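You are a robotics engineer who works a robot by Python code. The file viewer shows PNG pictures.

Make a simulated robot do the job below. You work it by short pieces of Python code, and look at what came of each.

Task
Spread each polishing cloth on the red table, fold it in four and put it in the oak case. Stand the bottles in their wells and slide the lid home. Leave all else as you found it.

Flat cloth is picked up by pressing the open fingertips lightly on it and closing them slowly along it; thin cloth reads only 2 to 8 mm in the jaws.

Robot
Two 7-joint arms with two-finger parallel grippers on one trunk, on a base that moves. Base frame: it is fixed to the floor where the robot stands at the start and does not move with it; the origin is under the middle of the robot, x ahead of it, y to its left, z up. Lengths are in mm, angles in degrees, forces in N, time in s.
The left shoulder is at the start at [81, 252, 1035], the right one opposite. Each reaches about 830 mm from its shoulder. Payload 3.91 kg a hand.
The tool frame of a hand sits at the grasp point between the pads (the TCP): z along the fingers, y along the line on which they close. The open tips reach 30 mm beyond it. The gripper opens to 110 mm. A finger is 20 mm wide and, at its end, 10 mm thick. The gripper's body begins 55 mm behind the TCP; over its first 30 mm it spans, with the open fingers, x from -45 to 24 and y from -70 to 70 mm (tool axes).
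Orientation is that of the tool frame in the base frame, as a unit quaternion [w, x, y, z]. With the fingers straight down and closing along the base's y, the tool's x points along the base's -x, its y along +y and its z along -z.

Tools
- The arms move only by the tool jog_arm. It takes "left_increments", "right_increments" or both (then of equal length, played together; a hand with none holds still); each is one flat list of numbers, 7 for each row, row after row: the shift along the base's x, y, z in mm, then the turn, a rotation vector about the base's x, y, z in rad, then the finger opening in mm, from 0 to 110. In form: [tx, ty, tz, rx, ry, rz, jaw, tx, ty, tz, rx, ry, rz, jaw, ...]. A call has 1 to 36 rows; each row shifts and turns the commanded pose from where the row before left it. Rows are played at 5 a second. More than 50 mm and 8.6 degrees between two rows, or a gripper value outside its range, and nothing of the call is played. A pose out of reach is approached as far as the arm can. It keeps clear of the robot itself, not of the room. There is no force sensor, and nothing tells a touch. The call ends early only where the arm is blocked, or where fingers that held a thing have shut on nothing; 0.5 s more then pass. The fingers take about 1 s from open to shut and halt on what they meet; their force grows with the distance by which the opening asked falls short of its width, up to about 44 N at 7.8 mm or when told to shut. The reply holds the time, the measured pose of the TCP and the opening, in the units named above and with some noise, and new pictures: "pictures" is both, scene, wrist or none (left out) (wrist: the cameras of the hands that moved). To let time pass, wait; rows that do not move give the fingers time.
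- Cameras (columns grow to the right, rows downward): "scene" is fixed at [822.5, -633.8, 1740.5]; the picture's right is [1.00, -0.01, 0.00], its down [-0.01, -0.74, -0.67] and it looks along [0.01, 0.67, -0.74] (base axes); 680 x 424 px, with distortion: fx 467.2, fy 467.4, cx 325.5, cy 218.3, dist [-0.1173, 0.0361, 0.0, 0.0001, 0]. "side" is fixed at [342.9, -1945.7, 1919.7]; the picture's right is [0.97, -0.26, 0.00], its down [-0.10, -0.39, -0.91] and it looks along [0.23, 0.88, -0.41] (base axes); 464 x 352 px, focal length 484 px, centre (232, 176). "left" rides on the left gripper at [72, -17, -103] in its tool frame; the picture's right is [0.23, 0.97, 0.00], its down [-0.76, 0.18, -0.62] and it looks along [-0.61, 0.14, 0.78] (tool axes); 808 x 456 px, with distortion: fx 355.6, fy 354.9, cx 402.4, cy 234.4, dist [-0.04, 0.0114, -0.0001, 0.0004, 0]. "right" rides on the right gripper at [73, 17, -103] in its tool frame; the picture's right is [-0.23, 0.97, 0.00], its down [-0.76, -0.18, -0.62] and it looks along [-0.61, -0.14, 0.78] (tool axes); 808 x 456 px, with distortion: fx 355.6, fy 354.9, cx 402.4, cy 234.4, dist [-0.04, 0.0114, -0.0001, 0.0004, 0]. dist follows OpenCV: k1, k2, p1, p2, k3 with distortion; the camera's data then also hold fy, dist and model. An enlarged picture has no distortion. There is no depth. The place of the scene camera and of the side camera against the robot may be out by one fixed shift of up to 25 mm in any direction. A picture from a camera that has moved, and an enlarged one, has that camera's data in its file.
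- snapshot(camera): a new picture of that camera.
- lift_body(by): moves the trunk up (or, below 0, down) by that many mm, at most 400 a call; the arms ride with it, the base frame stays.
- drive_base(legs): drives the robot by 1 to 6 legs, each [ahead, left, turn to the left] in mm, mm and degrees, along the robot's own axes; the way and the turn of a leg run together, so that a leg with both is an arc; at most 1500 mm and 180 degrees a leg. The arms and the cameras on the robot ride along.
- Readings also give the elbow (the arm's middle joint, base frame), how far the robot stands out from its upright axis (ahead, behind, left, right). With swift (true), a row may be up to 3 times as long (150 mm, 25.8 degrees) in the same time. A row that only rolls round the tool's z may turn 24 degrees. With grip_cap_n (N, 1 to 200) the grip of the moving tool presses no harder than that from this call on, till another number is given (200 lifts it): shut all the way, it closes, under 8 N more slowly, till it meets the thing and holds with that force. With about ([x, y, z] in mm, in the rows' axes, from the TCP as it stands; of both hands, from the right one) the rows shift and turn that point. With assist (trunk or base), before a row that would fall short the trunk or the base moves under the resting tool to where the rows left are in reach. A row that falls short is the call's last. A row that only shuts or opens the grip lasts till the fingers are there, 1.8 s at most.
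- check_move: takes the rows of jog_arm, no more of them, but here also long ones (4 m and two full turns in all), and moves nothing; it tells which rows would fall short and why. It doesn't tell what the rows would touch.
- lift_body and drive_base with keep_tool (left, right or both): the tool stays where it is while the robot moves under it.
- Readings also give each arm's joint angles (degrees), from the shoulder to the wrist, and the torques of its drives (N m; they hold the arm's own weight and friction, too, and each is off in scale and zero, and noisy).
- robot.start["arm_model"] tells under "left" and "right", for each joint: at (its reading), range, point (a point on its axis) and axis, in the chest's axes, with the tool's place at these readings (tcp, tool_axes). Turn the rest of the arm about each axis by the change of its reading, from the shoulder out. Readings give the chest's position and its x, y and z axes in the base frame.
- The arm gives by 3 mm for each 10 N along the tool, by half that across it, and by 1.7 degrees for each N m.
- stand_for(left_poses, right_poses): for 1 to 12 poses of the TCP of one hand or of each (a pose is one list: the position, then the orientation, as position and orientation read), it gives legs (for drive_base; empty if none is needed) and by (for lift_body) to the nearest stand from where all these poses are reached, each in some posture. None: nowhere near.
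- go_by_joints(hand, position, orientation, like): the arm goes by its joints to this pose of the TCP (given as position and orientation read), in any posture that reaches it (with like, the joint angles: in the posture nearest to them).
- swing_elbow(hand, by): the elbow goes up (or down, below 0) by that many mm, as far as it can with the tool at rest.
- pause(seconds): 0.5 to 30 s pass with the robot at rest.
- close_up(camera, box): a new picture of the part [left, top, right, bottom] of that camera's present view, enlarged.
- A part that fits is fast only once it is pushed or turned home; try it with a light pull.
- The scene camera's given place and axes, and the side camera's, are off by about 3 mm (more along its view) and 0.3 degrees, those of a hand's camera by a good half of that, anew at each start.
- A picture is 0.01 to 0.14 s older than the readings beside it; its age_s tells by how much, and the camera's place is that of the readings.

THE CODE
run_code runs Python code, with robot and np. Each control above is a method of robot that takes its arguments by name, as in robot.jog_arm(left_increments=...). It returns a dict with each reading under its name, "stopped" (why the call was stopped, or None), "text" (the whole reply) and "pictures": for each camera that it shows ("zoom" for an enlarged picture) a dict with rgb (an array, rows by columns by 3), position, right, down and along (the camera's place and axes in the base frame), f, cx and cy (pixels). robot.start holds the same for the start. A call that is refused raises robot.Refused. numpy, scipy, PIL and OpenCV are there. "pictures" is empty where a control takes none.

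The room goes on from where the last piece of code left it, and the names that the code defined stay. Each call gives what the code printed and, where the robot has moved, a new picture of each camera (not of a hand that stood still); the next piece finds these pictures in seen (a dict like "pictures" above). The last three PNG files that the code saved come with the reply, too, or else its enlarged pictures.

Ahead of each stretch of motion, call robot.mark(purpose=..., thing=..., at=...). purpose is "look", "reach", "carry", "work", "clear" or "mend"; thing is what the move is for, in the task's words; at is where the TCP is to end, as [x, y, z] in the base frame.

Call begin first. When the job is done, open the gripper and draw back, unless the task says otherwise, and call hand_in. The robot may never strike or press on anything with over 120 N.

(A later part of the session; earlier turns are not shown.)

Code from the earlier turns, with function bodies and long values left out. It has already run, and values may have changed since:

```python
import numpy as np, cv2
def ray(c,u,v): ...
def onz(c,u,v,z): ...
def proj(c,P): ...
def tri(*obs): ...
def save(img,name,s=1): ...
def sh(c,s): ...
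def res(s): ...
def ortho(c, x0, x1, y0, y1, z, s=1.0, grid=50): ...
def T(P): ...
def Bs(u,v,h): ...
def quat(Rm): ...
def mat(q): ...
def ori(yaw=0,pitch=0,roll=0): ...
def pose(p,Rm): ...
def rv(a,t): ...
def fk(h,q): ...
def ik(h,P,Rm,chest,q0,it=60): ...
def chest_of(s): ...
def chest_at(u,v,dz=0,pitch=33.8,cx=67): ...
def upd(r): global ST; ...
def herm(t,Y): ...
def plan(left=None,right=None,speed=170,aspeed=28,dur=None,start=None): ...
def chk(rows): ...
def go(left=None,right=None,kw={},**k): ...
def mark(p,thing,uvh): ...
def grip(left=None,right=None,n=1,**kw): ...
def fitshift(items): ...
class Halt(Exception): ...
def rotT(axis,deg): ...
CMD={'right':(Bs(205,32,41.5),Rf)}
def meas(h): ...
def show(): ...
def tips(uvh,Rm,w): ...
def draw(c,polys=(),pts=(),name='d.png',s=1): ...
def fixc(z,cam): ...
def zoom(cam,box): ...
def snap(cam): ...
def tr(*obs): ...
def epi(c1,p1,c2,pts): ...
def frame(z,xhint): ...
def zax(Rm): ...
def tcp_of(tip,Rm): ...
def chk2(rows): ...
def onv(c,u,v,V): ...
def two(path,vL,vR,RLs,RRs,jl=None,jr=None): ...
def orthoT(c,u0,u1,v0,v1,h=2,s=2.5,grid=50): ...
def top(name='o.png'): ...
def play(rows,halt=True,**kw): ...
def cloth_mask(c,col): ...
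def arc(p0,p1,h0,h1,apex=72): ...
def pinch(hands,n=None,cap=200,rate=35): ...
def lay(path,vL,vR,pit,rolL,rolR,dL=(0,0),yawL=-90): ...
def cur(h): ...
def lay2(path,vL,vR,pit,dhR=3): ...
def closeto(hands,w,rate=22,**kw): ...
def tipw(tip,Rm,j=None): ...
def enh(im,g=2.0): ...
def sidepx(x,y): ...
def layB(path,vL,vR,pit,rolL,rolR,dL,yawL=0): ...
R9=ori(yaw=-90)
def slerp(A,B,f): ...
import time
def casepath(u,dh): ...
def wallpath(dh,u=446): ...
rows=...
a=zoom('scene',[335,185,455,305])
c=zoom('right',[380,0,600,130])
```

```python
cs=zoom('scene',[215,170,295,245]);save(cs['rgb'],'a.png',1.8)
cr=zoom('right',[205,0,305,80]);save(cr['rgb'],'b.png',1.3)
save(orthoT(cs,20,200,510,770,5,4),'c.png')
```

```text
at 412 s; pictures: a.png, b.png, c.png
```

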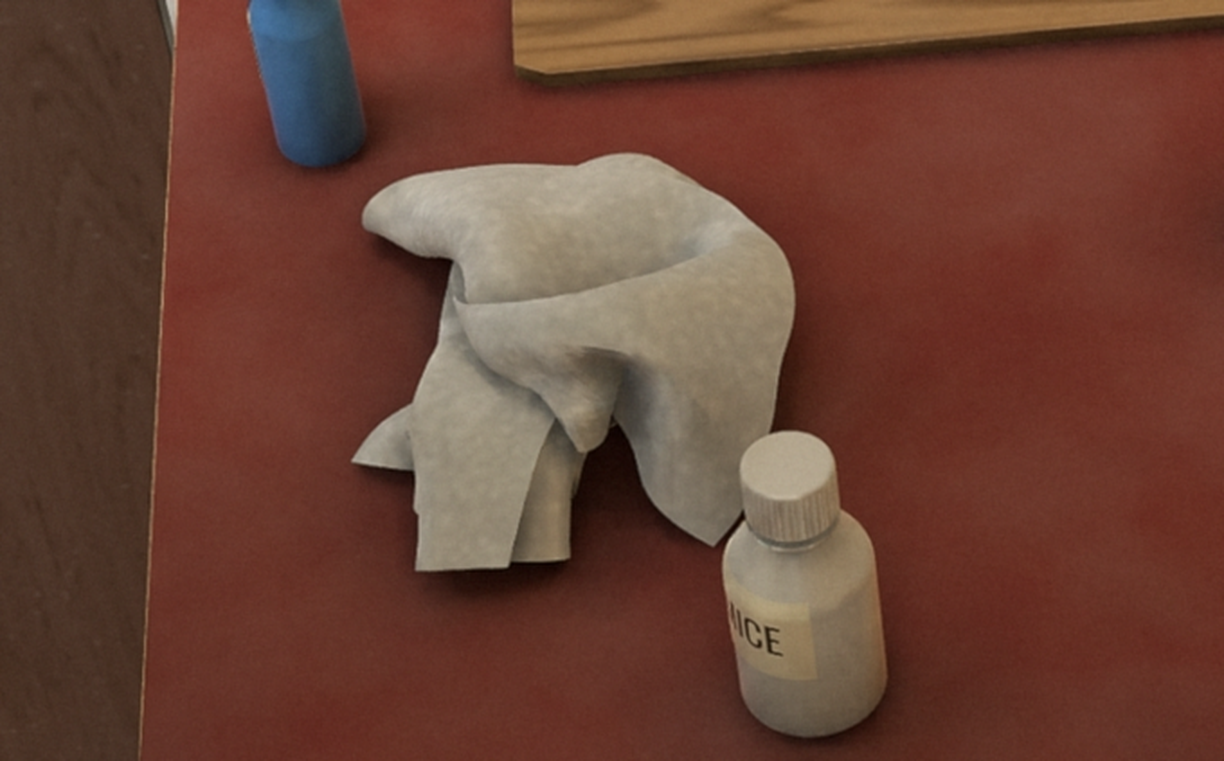

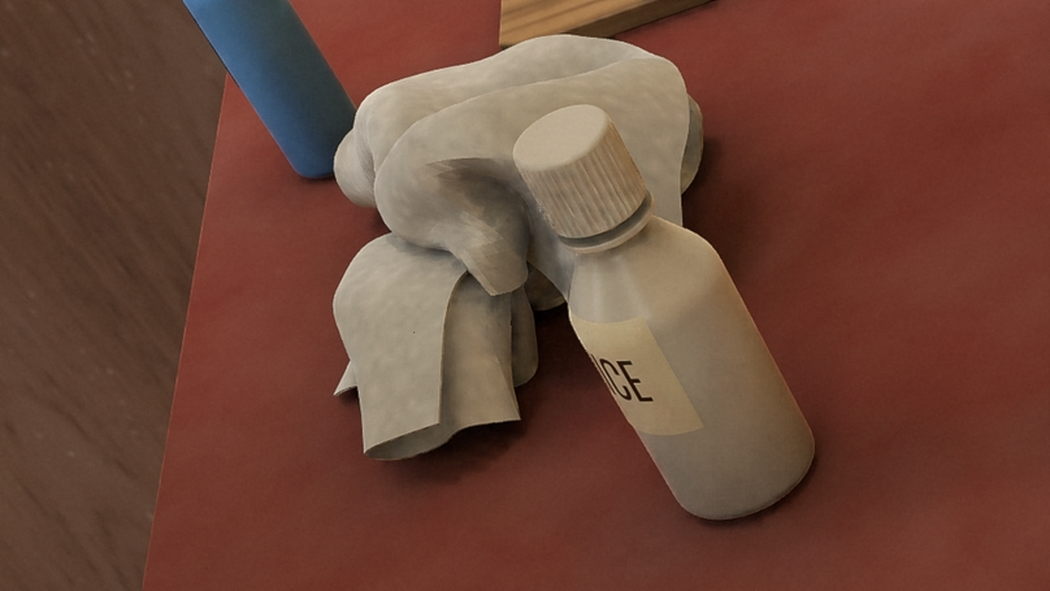

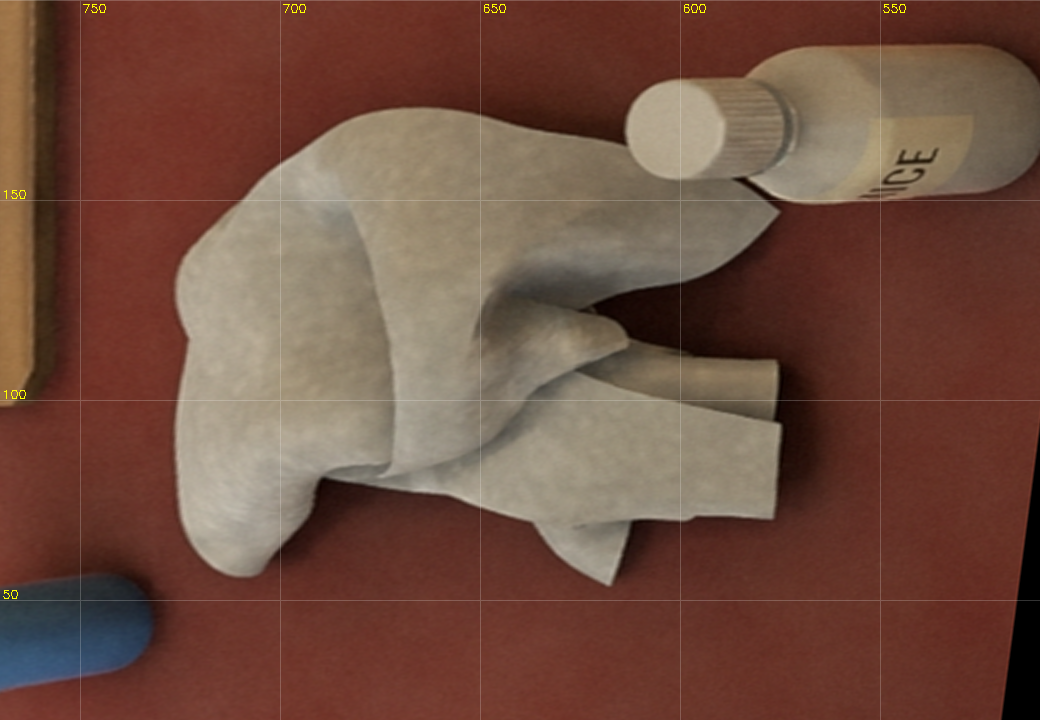

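```python
mark('reach','white polishing cloth: free corner',(145,602,150))
rows=plan(left=[((440,325,200),ori(yaw=-5,roll=3),30),((370,480,235),ori(yaw=-50),30),((315,600,215),R9,30)],speed=[140,180,180],aspeed=38)
if chk2(rows): play(rows)
r=upd(robot.drive_base(legs=[[-170,0,0]]));CMD.clear();print(r['stopped']);show()
rows=plan(left=[((145,602,150),R9,30)],speed=120)
if chk2(rows): play(rows)
show()
cl=zoom('left',[200,0,560,250]);save(cl['rgb'],'a.png',1.5)
cs=zoom('scene',[215,170,295,245]);save(cs['rgb'],'b.png',1.5)
```

```text
17 every row is in reach
None
left uvh [148.1 602.3 214.4] err  z [0.0, 0.0, -1.0] y [1.0, -0.0, 0.0] w 28.6 q [ 114.   58. -110.  114.   91.  -78.  -35.] elb [-51.9 829.9 468.1] tq [13.5 -1.8  9.1 -1.9  0.  -0.3 -0.1]
right uvh [167.    1.8 249.4] err  z [0.09, 0.92, -0.38] y [0.99, -0.1, -0.0] w 42.4 q [ 76.  74. -76.  96. -28.  60. -92.] elb [-140.6 -254.6  392. ] tq [11.8  6.1  9.1  1.9  0.8  0.2 -0.1]
t 418.3 base [287.7, -133.7, 7.0] chest [-267.7  309.8  446.5] [0.96, 0.12, -0.23]
3 every row is in reach
left uvh [143.7 601.8 149.7] err [-1.3 -0.2 -0.3] z [0.0, 0.0, -1.0] y [1.0, -0.0, 0.0] w 28.6 q [ 106.   57. -112.  112.   84.  -72.  -34.] elb [-44.3 825.9 441. ] tq [13.5 -0.4  8.4 -0.8 -0.1 -0.1 -0.1]
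right uvh [166.3   1.9 250.2] err  z [0.09, 0.92, -0.38] y [0.99, -0.1, -0.0] w 42.4 q [ 76.  74. -76.  96. -28.  60. -92.] elb [-140.6 -254.7  392.8] tq [11.4  6.   9.   1.8  0.9  0.1 -0.2]
t 419.2 base [287.5, -133.7, 7.0] chest [-268.7  310.   446.6] [0.96, 0.12, -0.23]
at 419 s; pictures: scene, right, left, side, a.png, b.png
```

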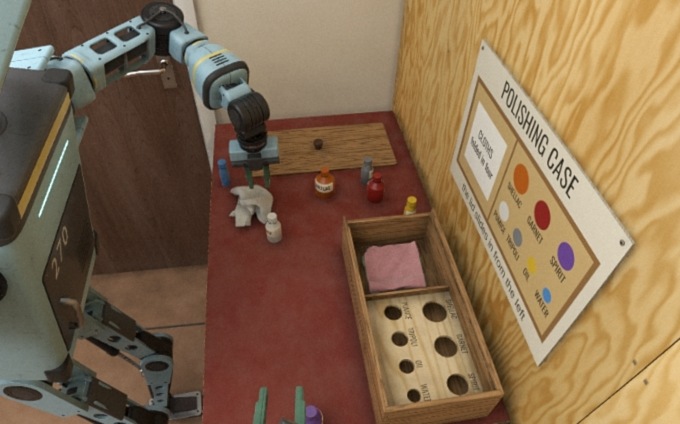

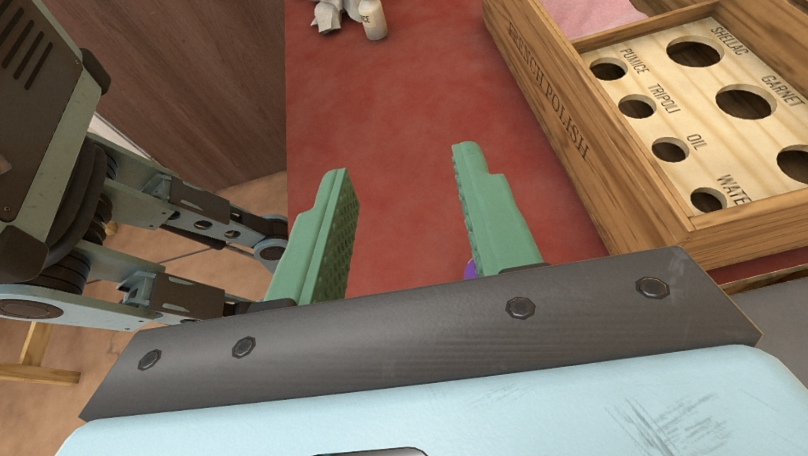

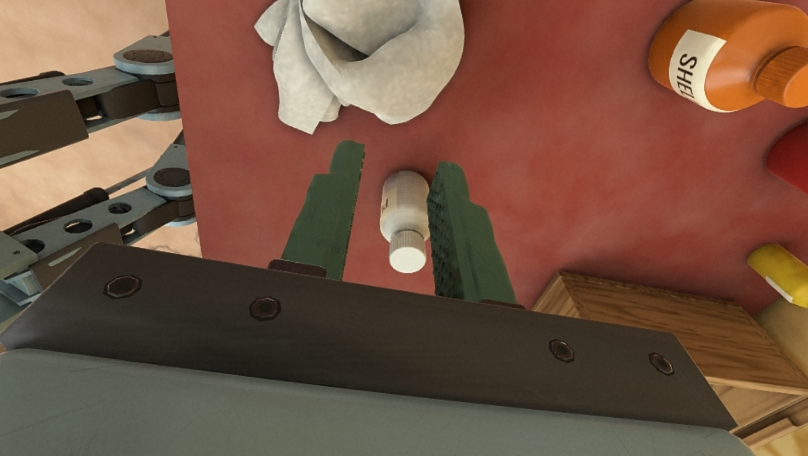

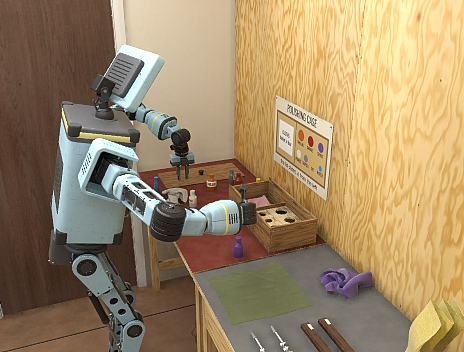

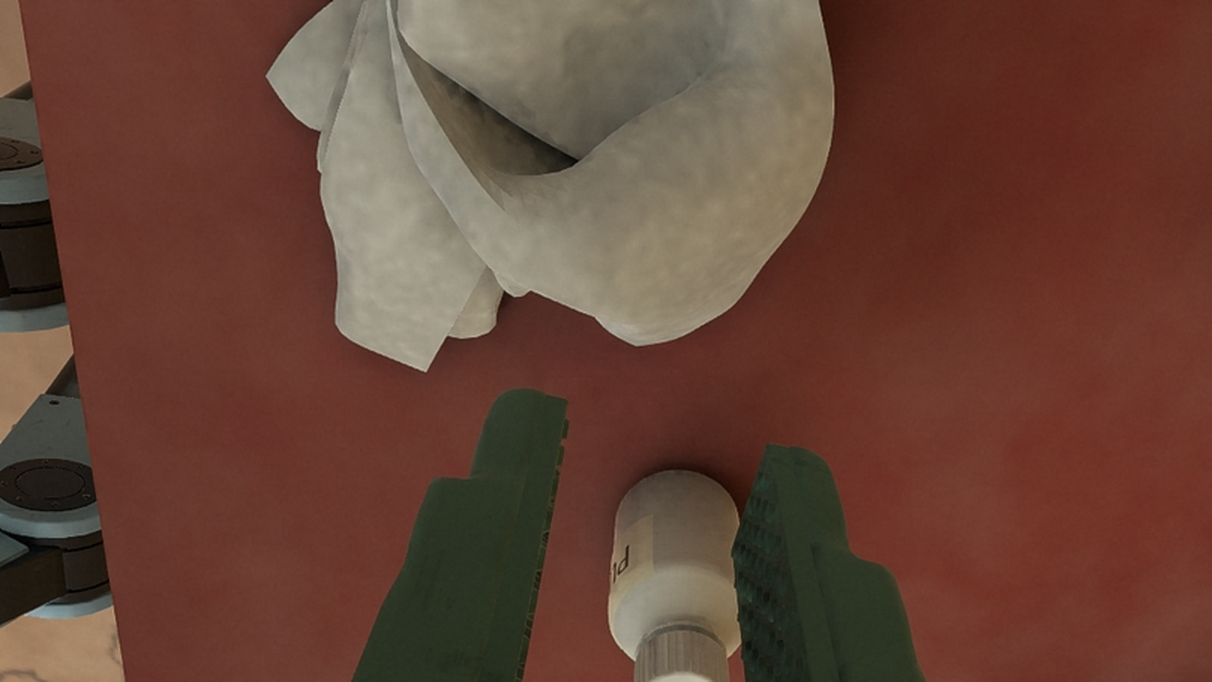

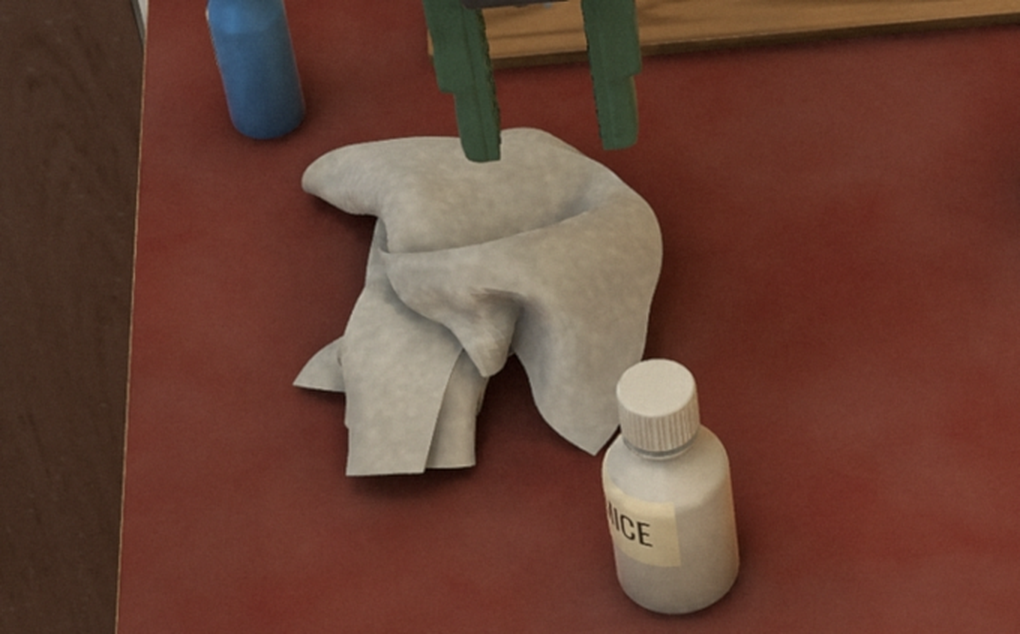

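```python
k=1.5
for n,a,b in [('A',(595,455),(640,345)),('B',(426,472),(427,371)),('B2',(347,475),(336,328)),('C',(293,385),(267,77)),('nose',(490,376),(517,295))]:
    print(n,end=' ');tr((cs,a[0]/k,a[1]/k),(cl,b[0]/k,b[1]/k))
cr=zoom('right',[300,0,400,60]);save(cr['rgb'],'a.png',1.5)
cd=zoom('side',[155,175,205,213]);save(cd['rgb'],'b.png',2.2)
```

```text
A [146.  576.9   2.6] [1.5, 1.5]
B [ 94.  563.4  18.1] [2.7, 2.7]
B2 [ 69.9 568.2  15.1] [2.4, 2.4]
C [ 51.1 618.9   4.2] [2.7, 2.7]
nose [115.1 591.7  27.7] [3.0, 3.0]
at 419 s; pictures: a.png, b.png
```

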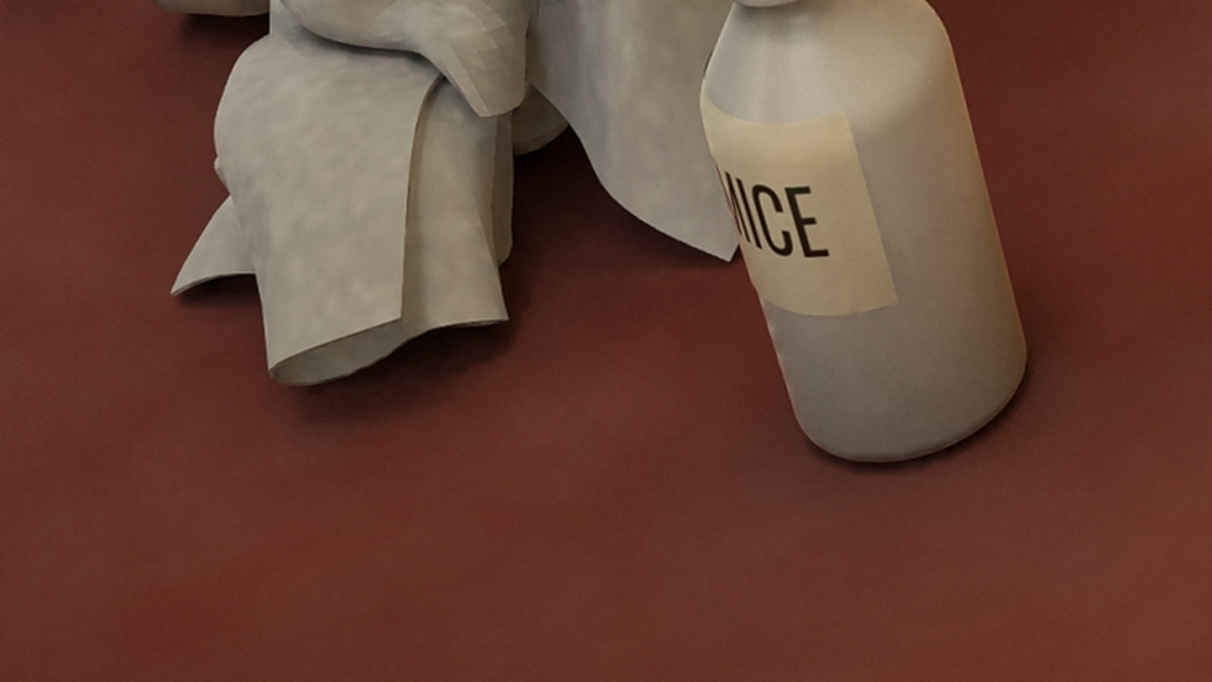

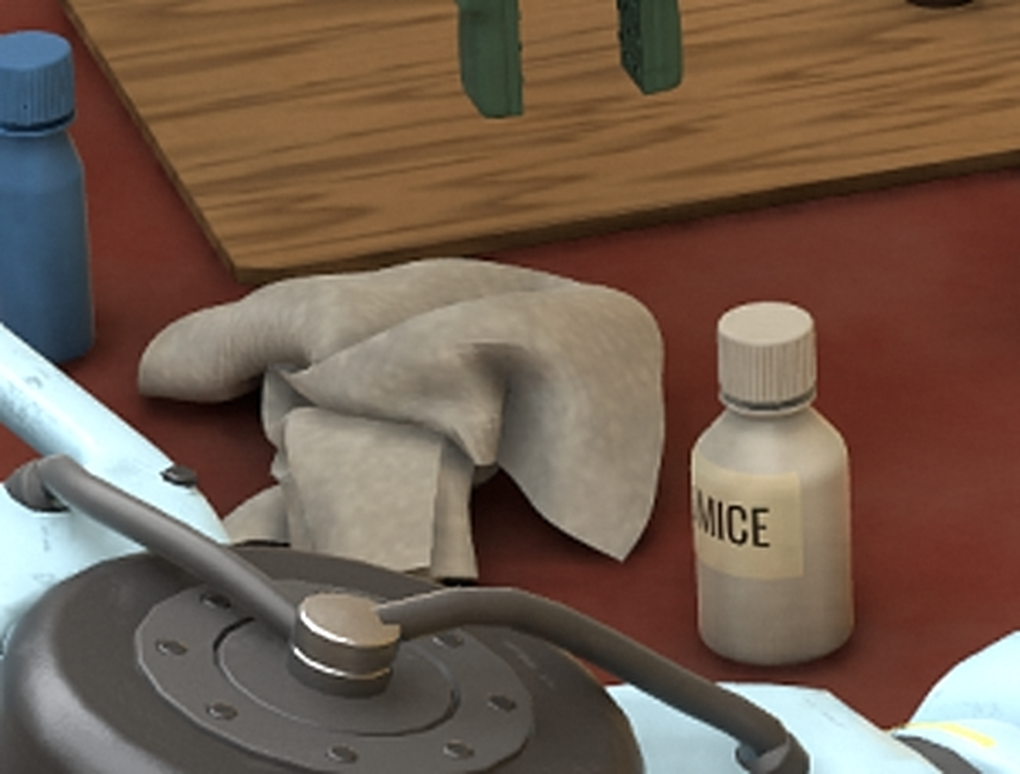

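```python
P2r=np.array([(730,260),(665,228),(610,195),(590,160),(570,125),(530,85)])/1.5
for p in [(570,440),(545,420),(535,400),(525,375),(515,357)]:
    b=epi(cs,(p[0]/k,p[1]/k),cr,P2r);print('e2',np.round(b[0]),round(b[1],1))
P1l=np.array([(640,345),(690,332),(735,305),(775,250),(815,195),(833,110),(820,0)])/1.5
for p in [(638,530),(652,495),(662,440),(665,390),(660,340)]:
    b=epi(cd,(p[0]/2.2,p[1]/2.2),cl,P1l);print('e1',np.round(b[0]),round(b[1],1))
tr((cs,658/k,387/k),(cd,766/2.2,322/2.2))
tr((cs,475/k,465/k),(cr,509/k,320/k))
```

```text
e2 [142. 562.  27.] 0.0
e2 [135. 567.  32.] 0.0
e2 [132. 576.  32.] 0.0
e2 [130. 580.  38.] 0.0
e2 [127. 588.  39.] 0.0
e1 [151. 583.   9.] 0.0
e1 [157. 589.  15.] 0.0
e1 [163. 599.  24.] 0.0
e1 [169. 618.  28.] 0.0
e1 [172. 629.  36.] 0.1
[170.3 527.2  86.3] [1.5, 1.5]
[112.5 556.8  26. ] [0.1, 0.1]
at 419 s; pictures: none, as the robot has not moved
```

```python
mark('reach','white polishing cloth: free corner',(145,593,36))
Rw=ori(yaw=-90,roll=-14)
rows=plan(left=[tipw((145,586,62),Rw,37),tipw((145,586,6),Rw,37)],speed=[100,55])
if chk2(rows): play(rows)
show()
cl=zoom('left',[240,20,560,260]);save(cl['rgb'],'a.png',1.3)
cs=zoom('scene',[225,170,305,245]);save(cs['rgb'],'b.png',1.5)
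cr=zoom('right',[300,0,400,60]);save(cr['rgb'],'c.png',1.3)
```

```text
9 every row is in reach
left uvh [143.8 593.3  35.8] err [-1.2  0.1  0.7] z [0.0, -0.24, -0.97] y [1.0, -0.0, 0.0] w 37.7 q [  90.   55. -112.  100.   87.  -49.  -47.] elb [-45.7 819.9 383. ] tq [12.8  1.1  7.5 -0.7  0.  -0.1 -0.1]
right uvh [166.2   1.8 250.2] err  z [0.09, 0.92, -0.38] y [0.99, -0.1, -0.0] w 42.4 q [ 75.  74. -76.  95. -28.  60. -92.] elb [-140.6 -254.7  392.8] tq [11.6  6.1  8.9  1.7  0.8  0.1 -0.1]
t 421.3 base [287.5, -133.7, 7.0] chest [-269.2  310.   447.1] [0.97, 0.12, -0.23]
at 421 s; pictures: scene, left, side, a.png, b.png, c.png
```

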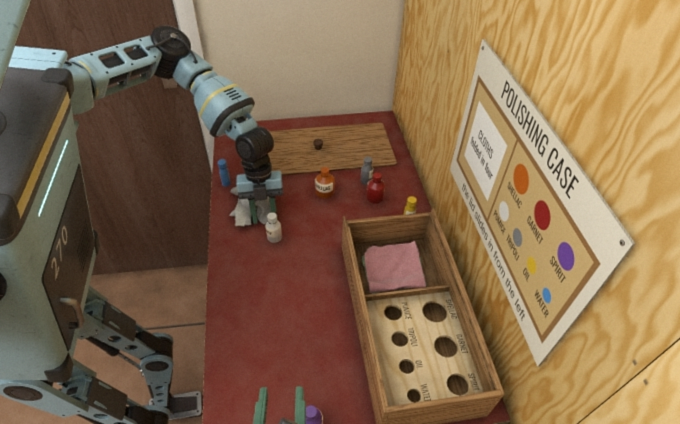

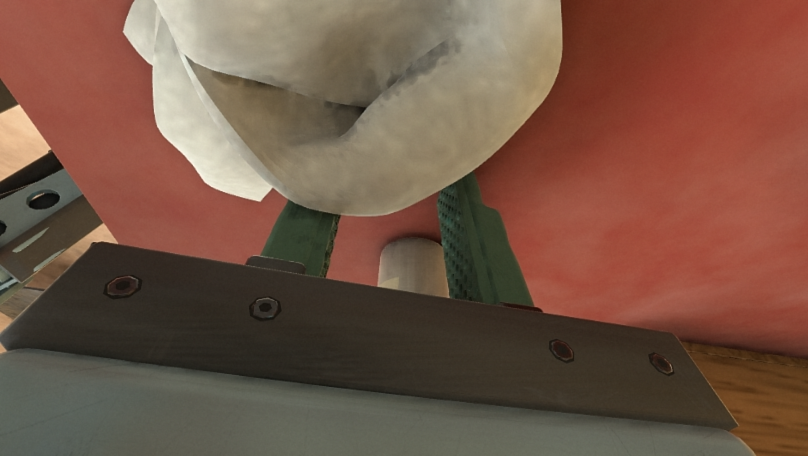

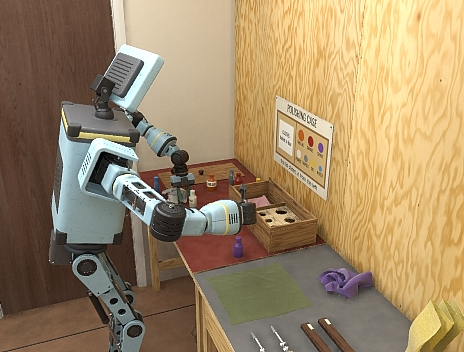

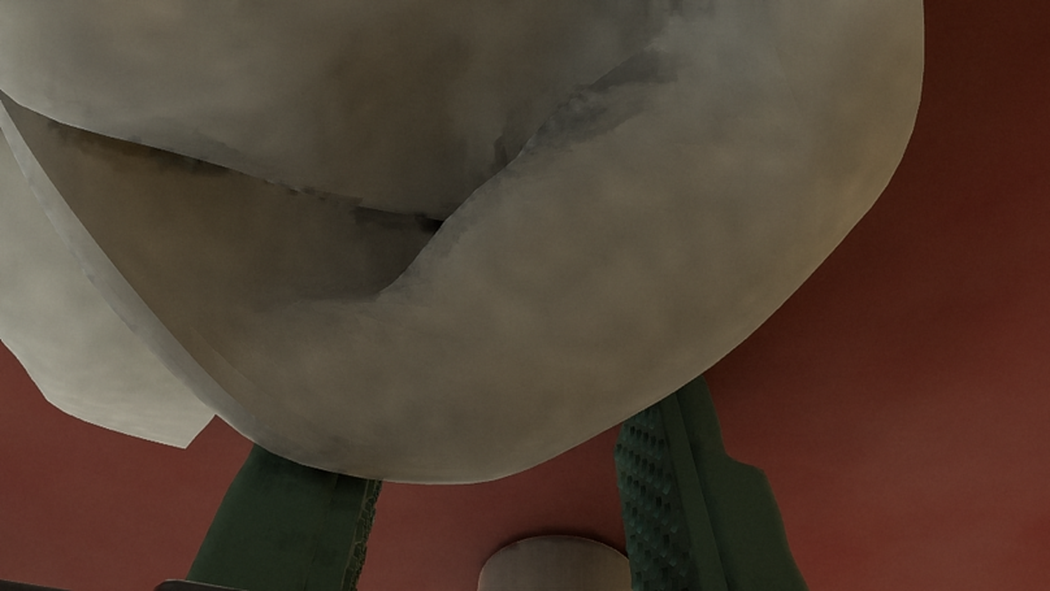

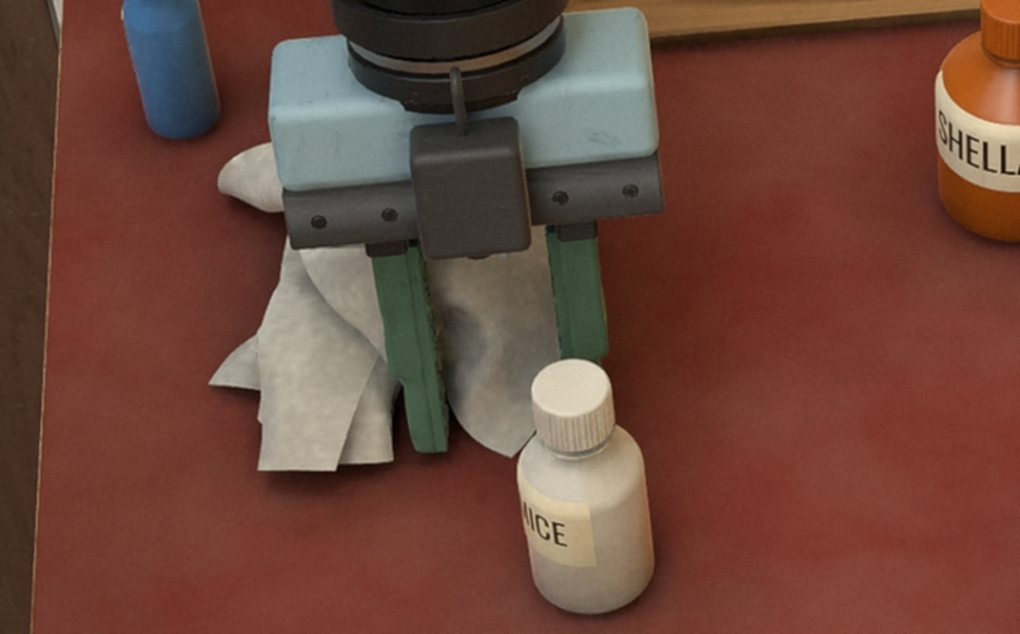

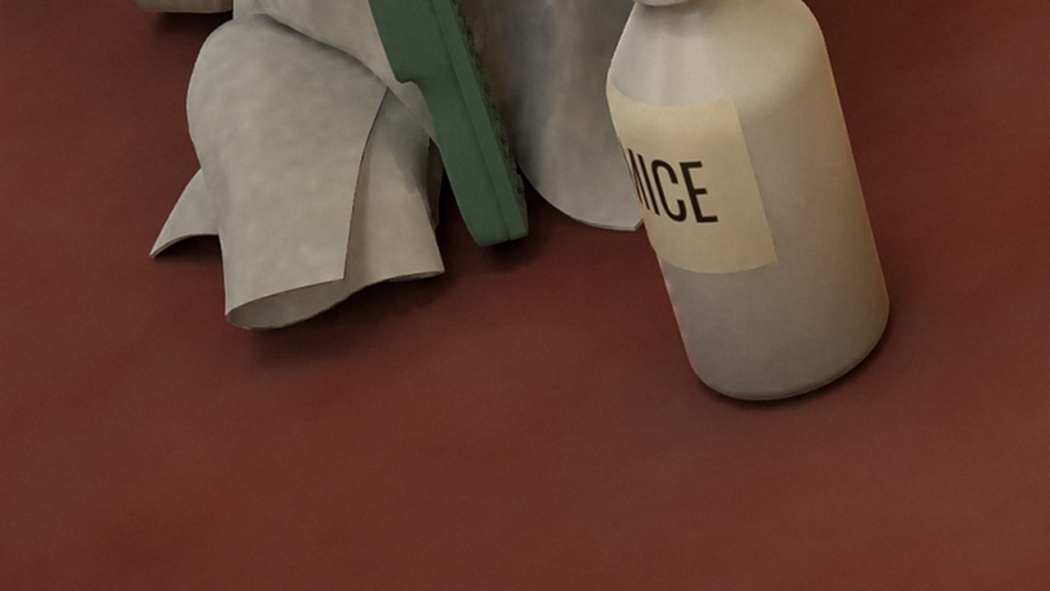

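```python
pinch(['left'],rate=22);show()
cl=zoom('left',[240,20,560,260]);save(cl['rgb'],'a.png',1.3)
cs=zoom('scene',[225,170,305,245]);save(cs['rgb'],'b.png',1.5)
cr=zoom('right',[300,0,400,60]);save(cr['rgb'],'c.png',1.3)
```

```text
left uvh [143.6 593.2  35.8] err [-1.4 -0.   0.7] z [0.0, -0.24, -0.97] y [1.0, -0.0, 0.0] w 2.1 q [  90.   55. -112.  100.   87.  -49.  -47.] elb [-45.7 819.9 383. ] tq [13.2  1.6  8.2 -0.2  0.1  0.  -0.1]
right uvh [166.2   1.8 250. ] err  z [0.09, 0.92, -0.38] y [0.99, -0.1, -0.0] w 42.4 q [ 75.  74. -76.  95. -28.  60. -92.] elb [-140.6 -254.7  392.8] tq [11.7  5.7  8.8  2.2  0.8  0.1 -0.1]
t 424.1 base [287.5, -133.7, 7.0] chest [-269.1  310.   447.1] [0.97, 0.12, -0.23]
at 424 s; pictures: scene, left, side, a.png, b.png, c.png
```

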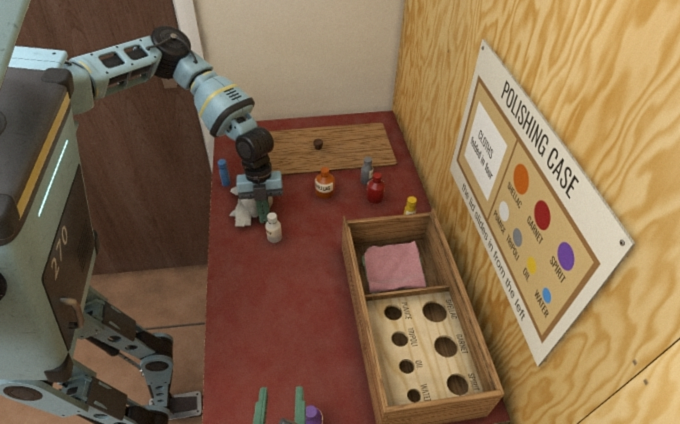

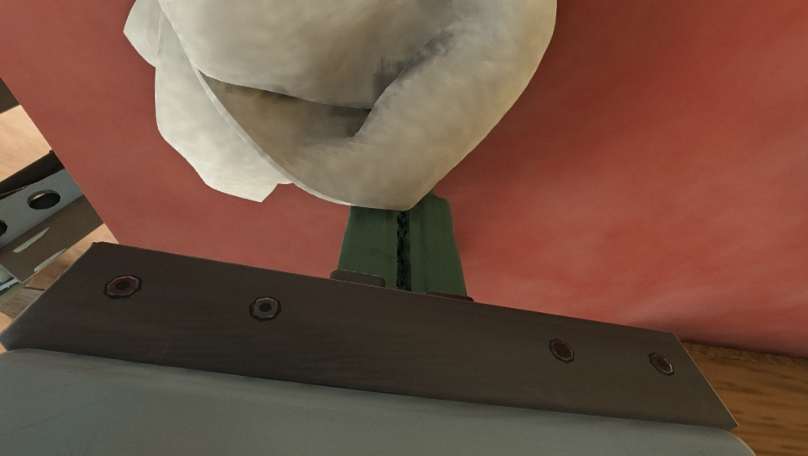

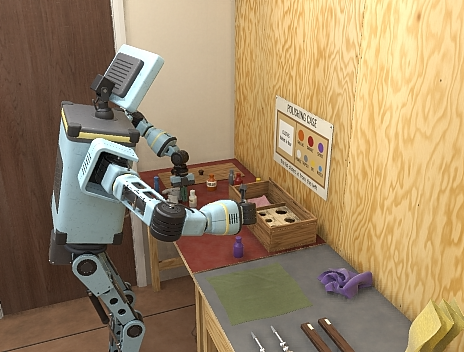

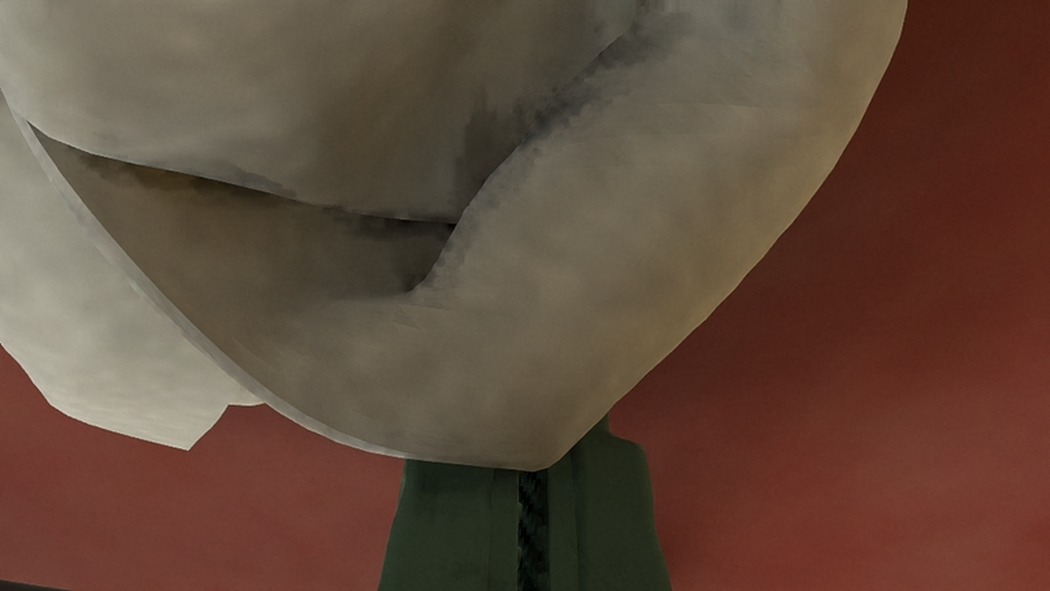

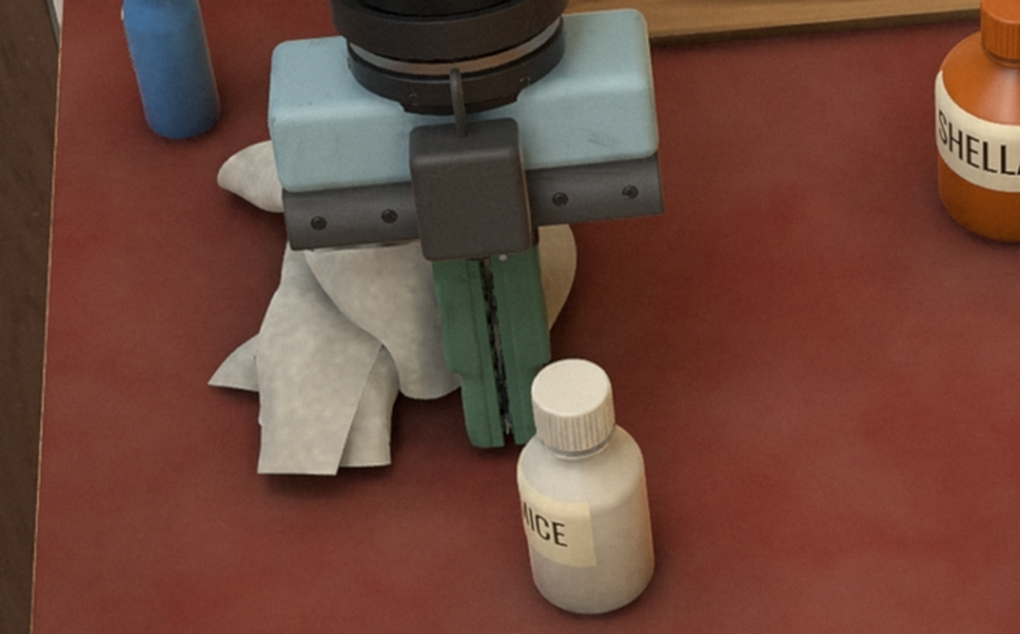

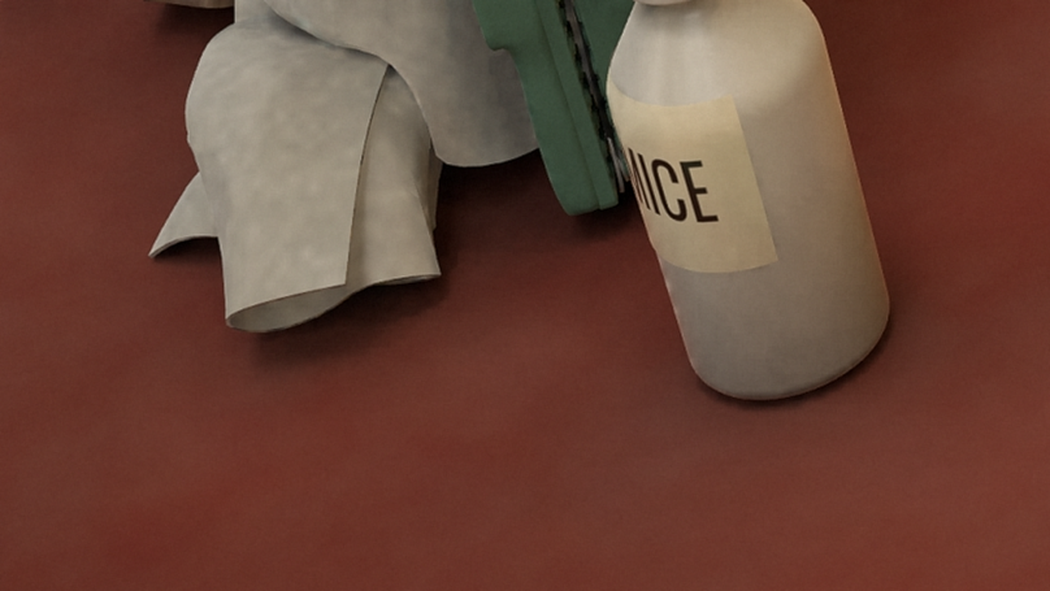

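```python
mark('carry','white polishing cloth: hang it by a corner',(170,385,465))
rows=plan(left=[((140,605,110),ori(yaw=-90,roll=-12)),((120,630,300),ori(yaw=-90,roll=-12,pitch=5)),((100,610,470),ori(yaw=-90,roll=-15,pitch=10)),((110,490,475),ori(yaw=-90,roll=-15,pitch=10)),((170,385,465),ori(yaw=-90,roll=-15,pitch=10))],speed=[80,150,150,140,120])
ok=chk2(rows)
if ok: play(rows)
show()
time.sleep(1)
cs=zoom('scene',[190,110,330,300]);save(cs['rgb'],'a.png',1.5)
cl=snap('left');save(cl['rgb'],'b.png')
cd=zoom('side',[150,120,240,215]);save(cd['rgb'],'c.png',2)
```

```text
27 every row is in reach
left uvh [169.5 384.1 464.6] err [-0.5 -0.9 -0.4] z [0.17, -0.26, -0.95] y [0.99, 0.02, 0.17] w 2.1 q [133.  31. -92. 100. 113. -81. -19.] elb [ 12.1 709.  588.9] tq [15.2 -0.4  8.7 -4.2 -0.2  0.2 -0.1]
right uvh [166.3   1.8 249.9] err  z [0.09, 0.92, -0.38] y [0.99, -0.1, -0.0] w 42.4 q [ 76.  74. -76.  95. -28.  60. -92.] elb [-140.6 -254.7  392.8] tq [11.3  5.9  9.1  1.8  0.8  0.1 -0.1]
t 429.9 base [287.5, -133.7, 7.0] chest [-268.8  310.   446.8] [0.97, 0.12, -0.23]
at 432 s; pictures: scene, left, side, a.png, b.png, c.png
```

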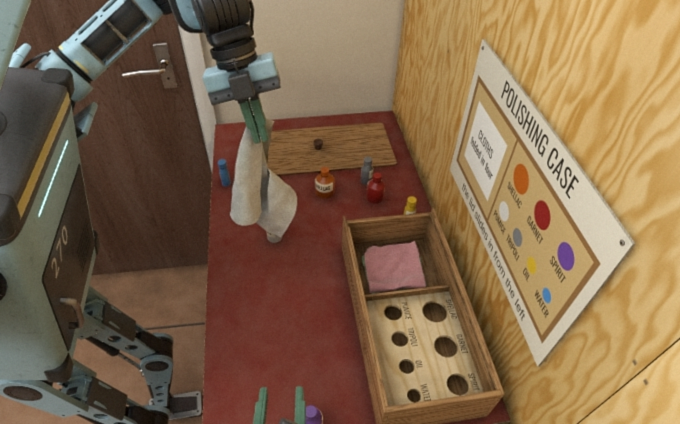

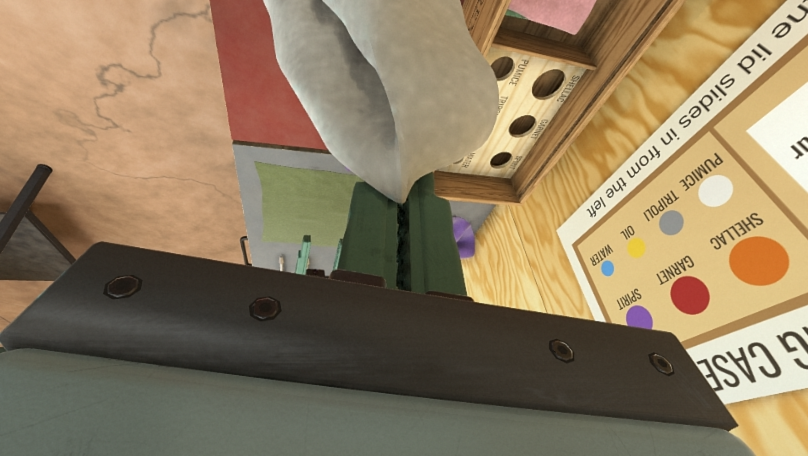

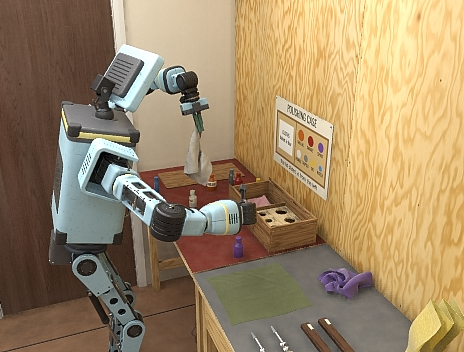

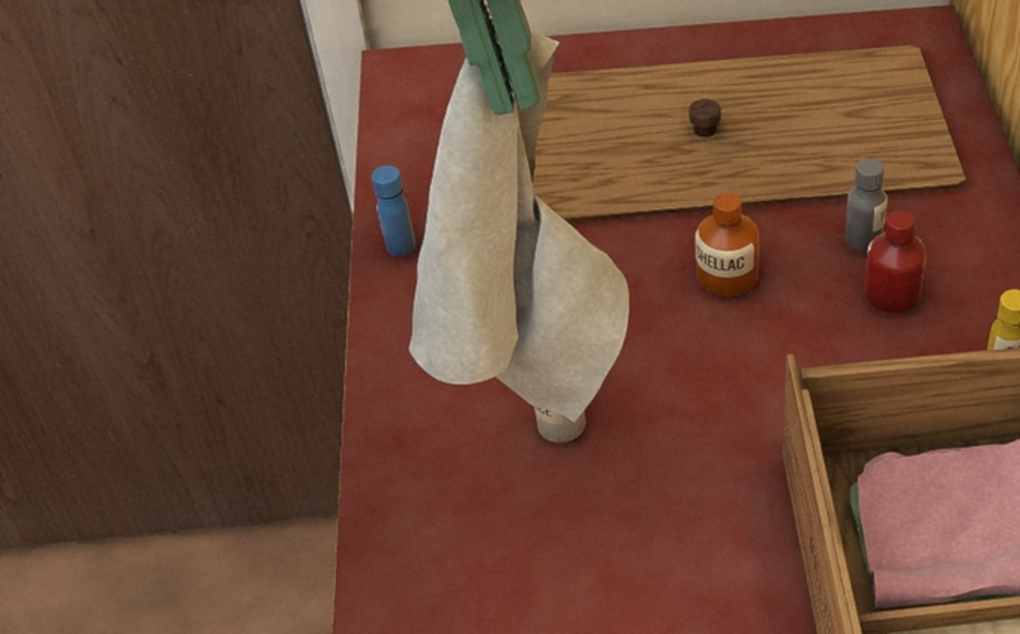

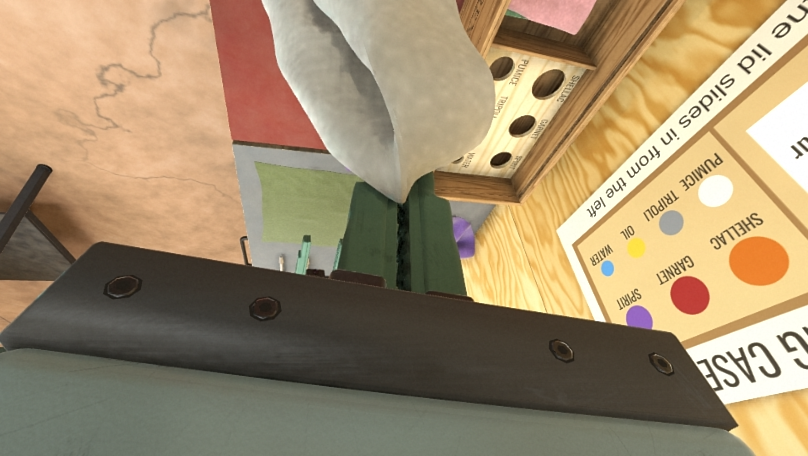

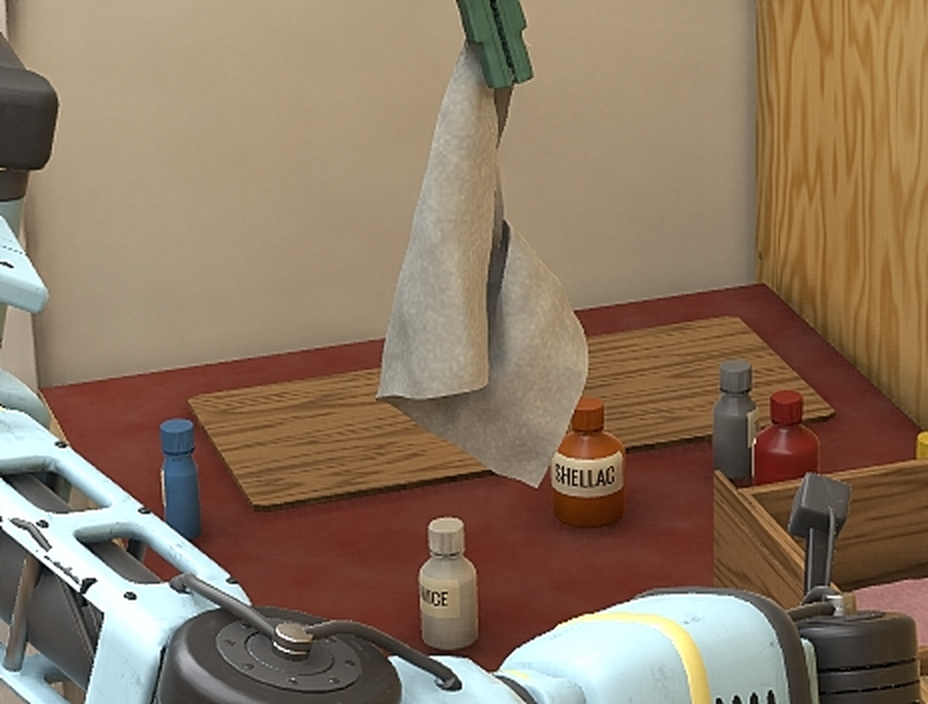

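```python
print('bottom',end=' ');tr((cs,577/1.5,422/1.5),(cd,538/2,487/2))
print('left',end=' ');tr((cs,409/1.5,348/1.5),(cd,377/2,398/2))
print('kink',end=' ');tr((cs,535/1.5,197/1.5),(cd,505/2,220/2))
cs2=zoom('scene',[230,105,290,185]);save(cs2['rgb'],'a.png',1.7)
cd2=zoom('side',[183,115,218,165]);save(cd2['rgb'],'b.png',2.2)
cl=zoom('left',[230,0,570,230]);save(cl['rgb'],'c.png',1.3)
```

```text
bottom [185.8 384.5 173.8] [0.2, 0.2]
left [ 90.7 396.9 243.4] [0.2, 0.2]
kink [177.1 411.9 339.9] [1.3, 1.3]
at 433 s; pictures: a.png, b.png, c.png
```

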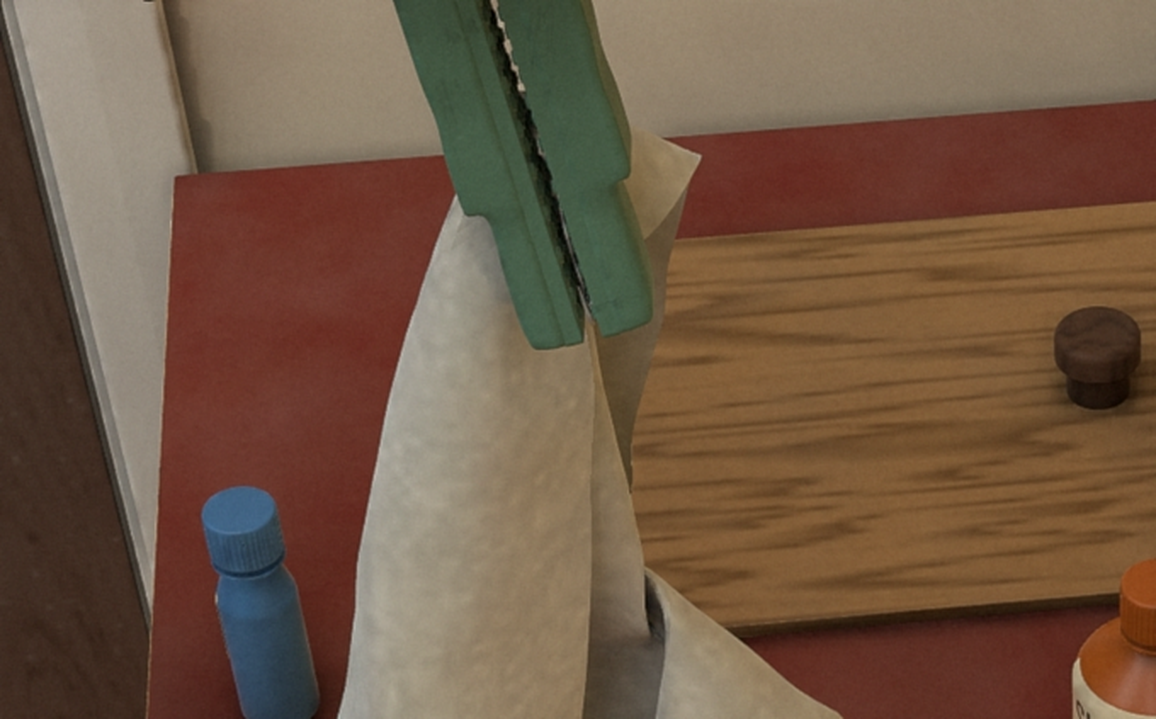

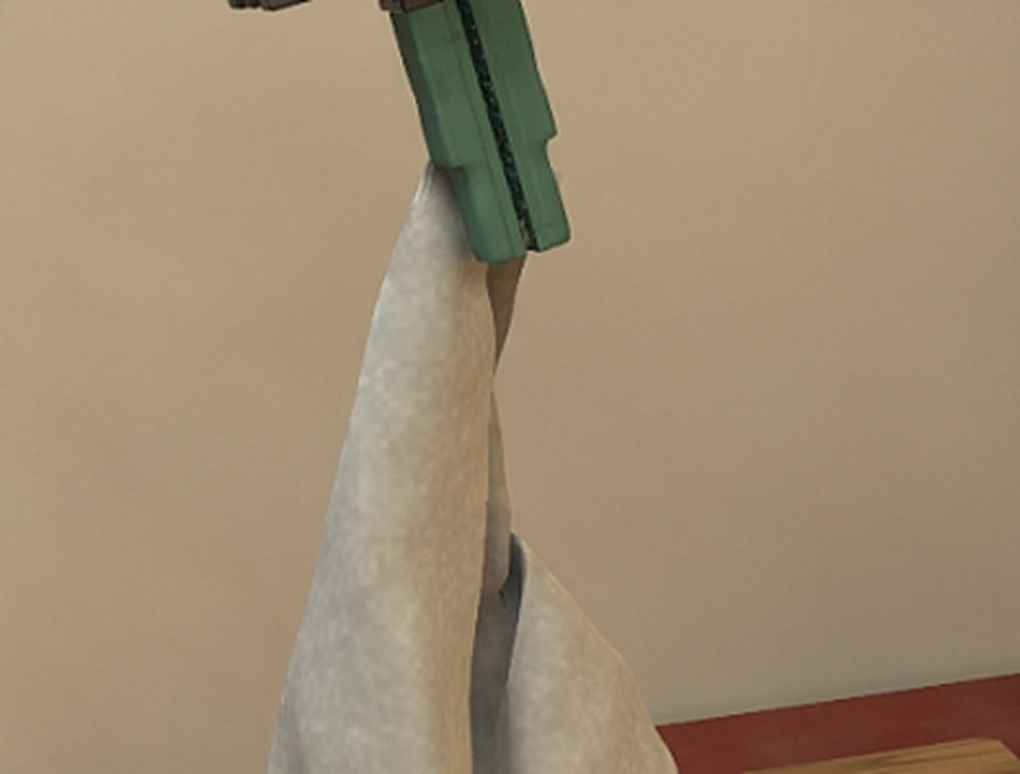

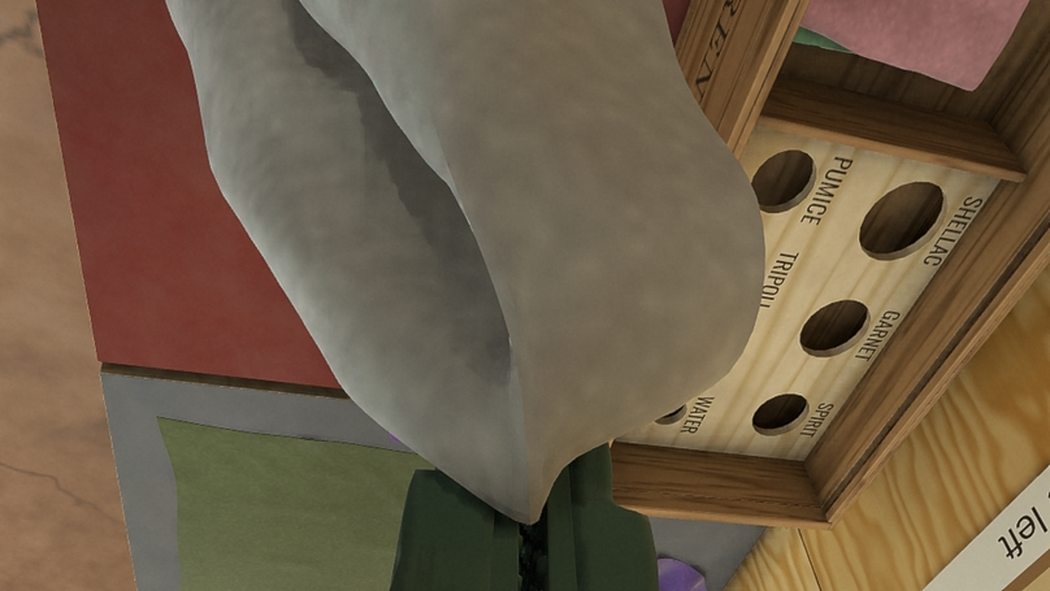

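```python
cs=zoom('scene',[225,190,305,245]);save(cs['rgb'],'a.png',1.7)
cd=zoom('side',[178,150,222,190]);save(cd['rgb'],'b.png',2.2)
cr=snap('right');save(cr['rgb'],'c.png')
```

```text
at 433 s; pictures: a.png, b.png, c.png
```

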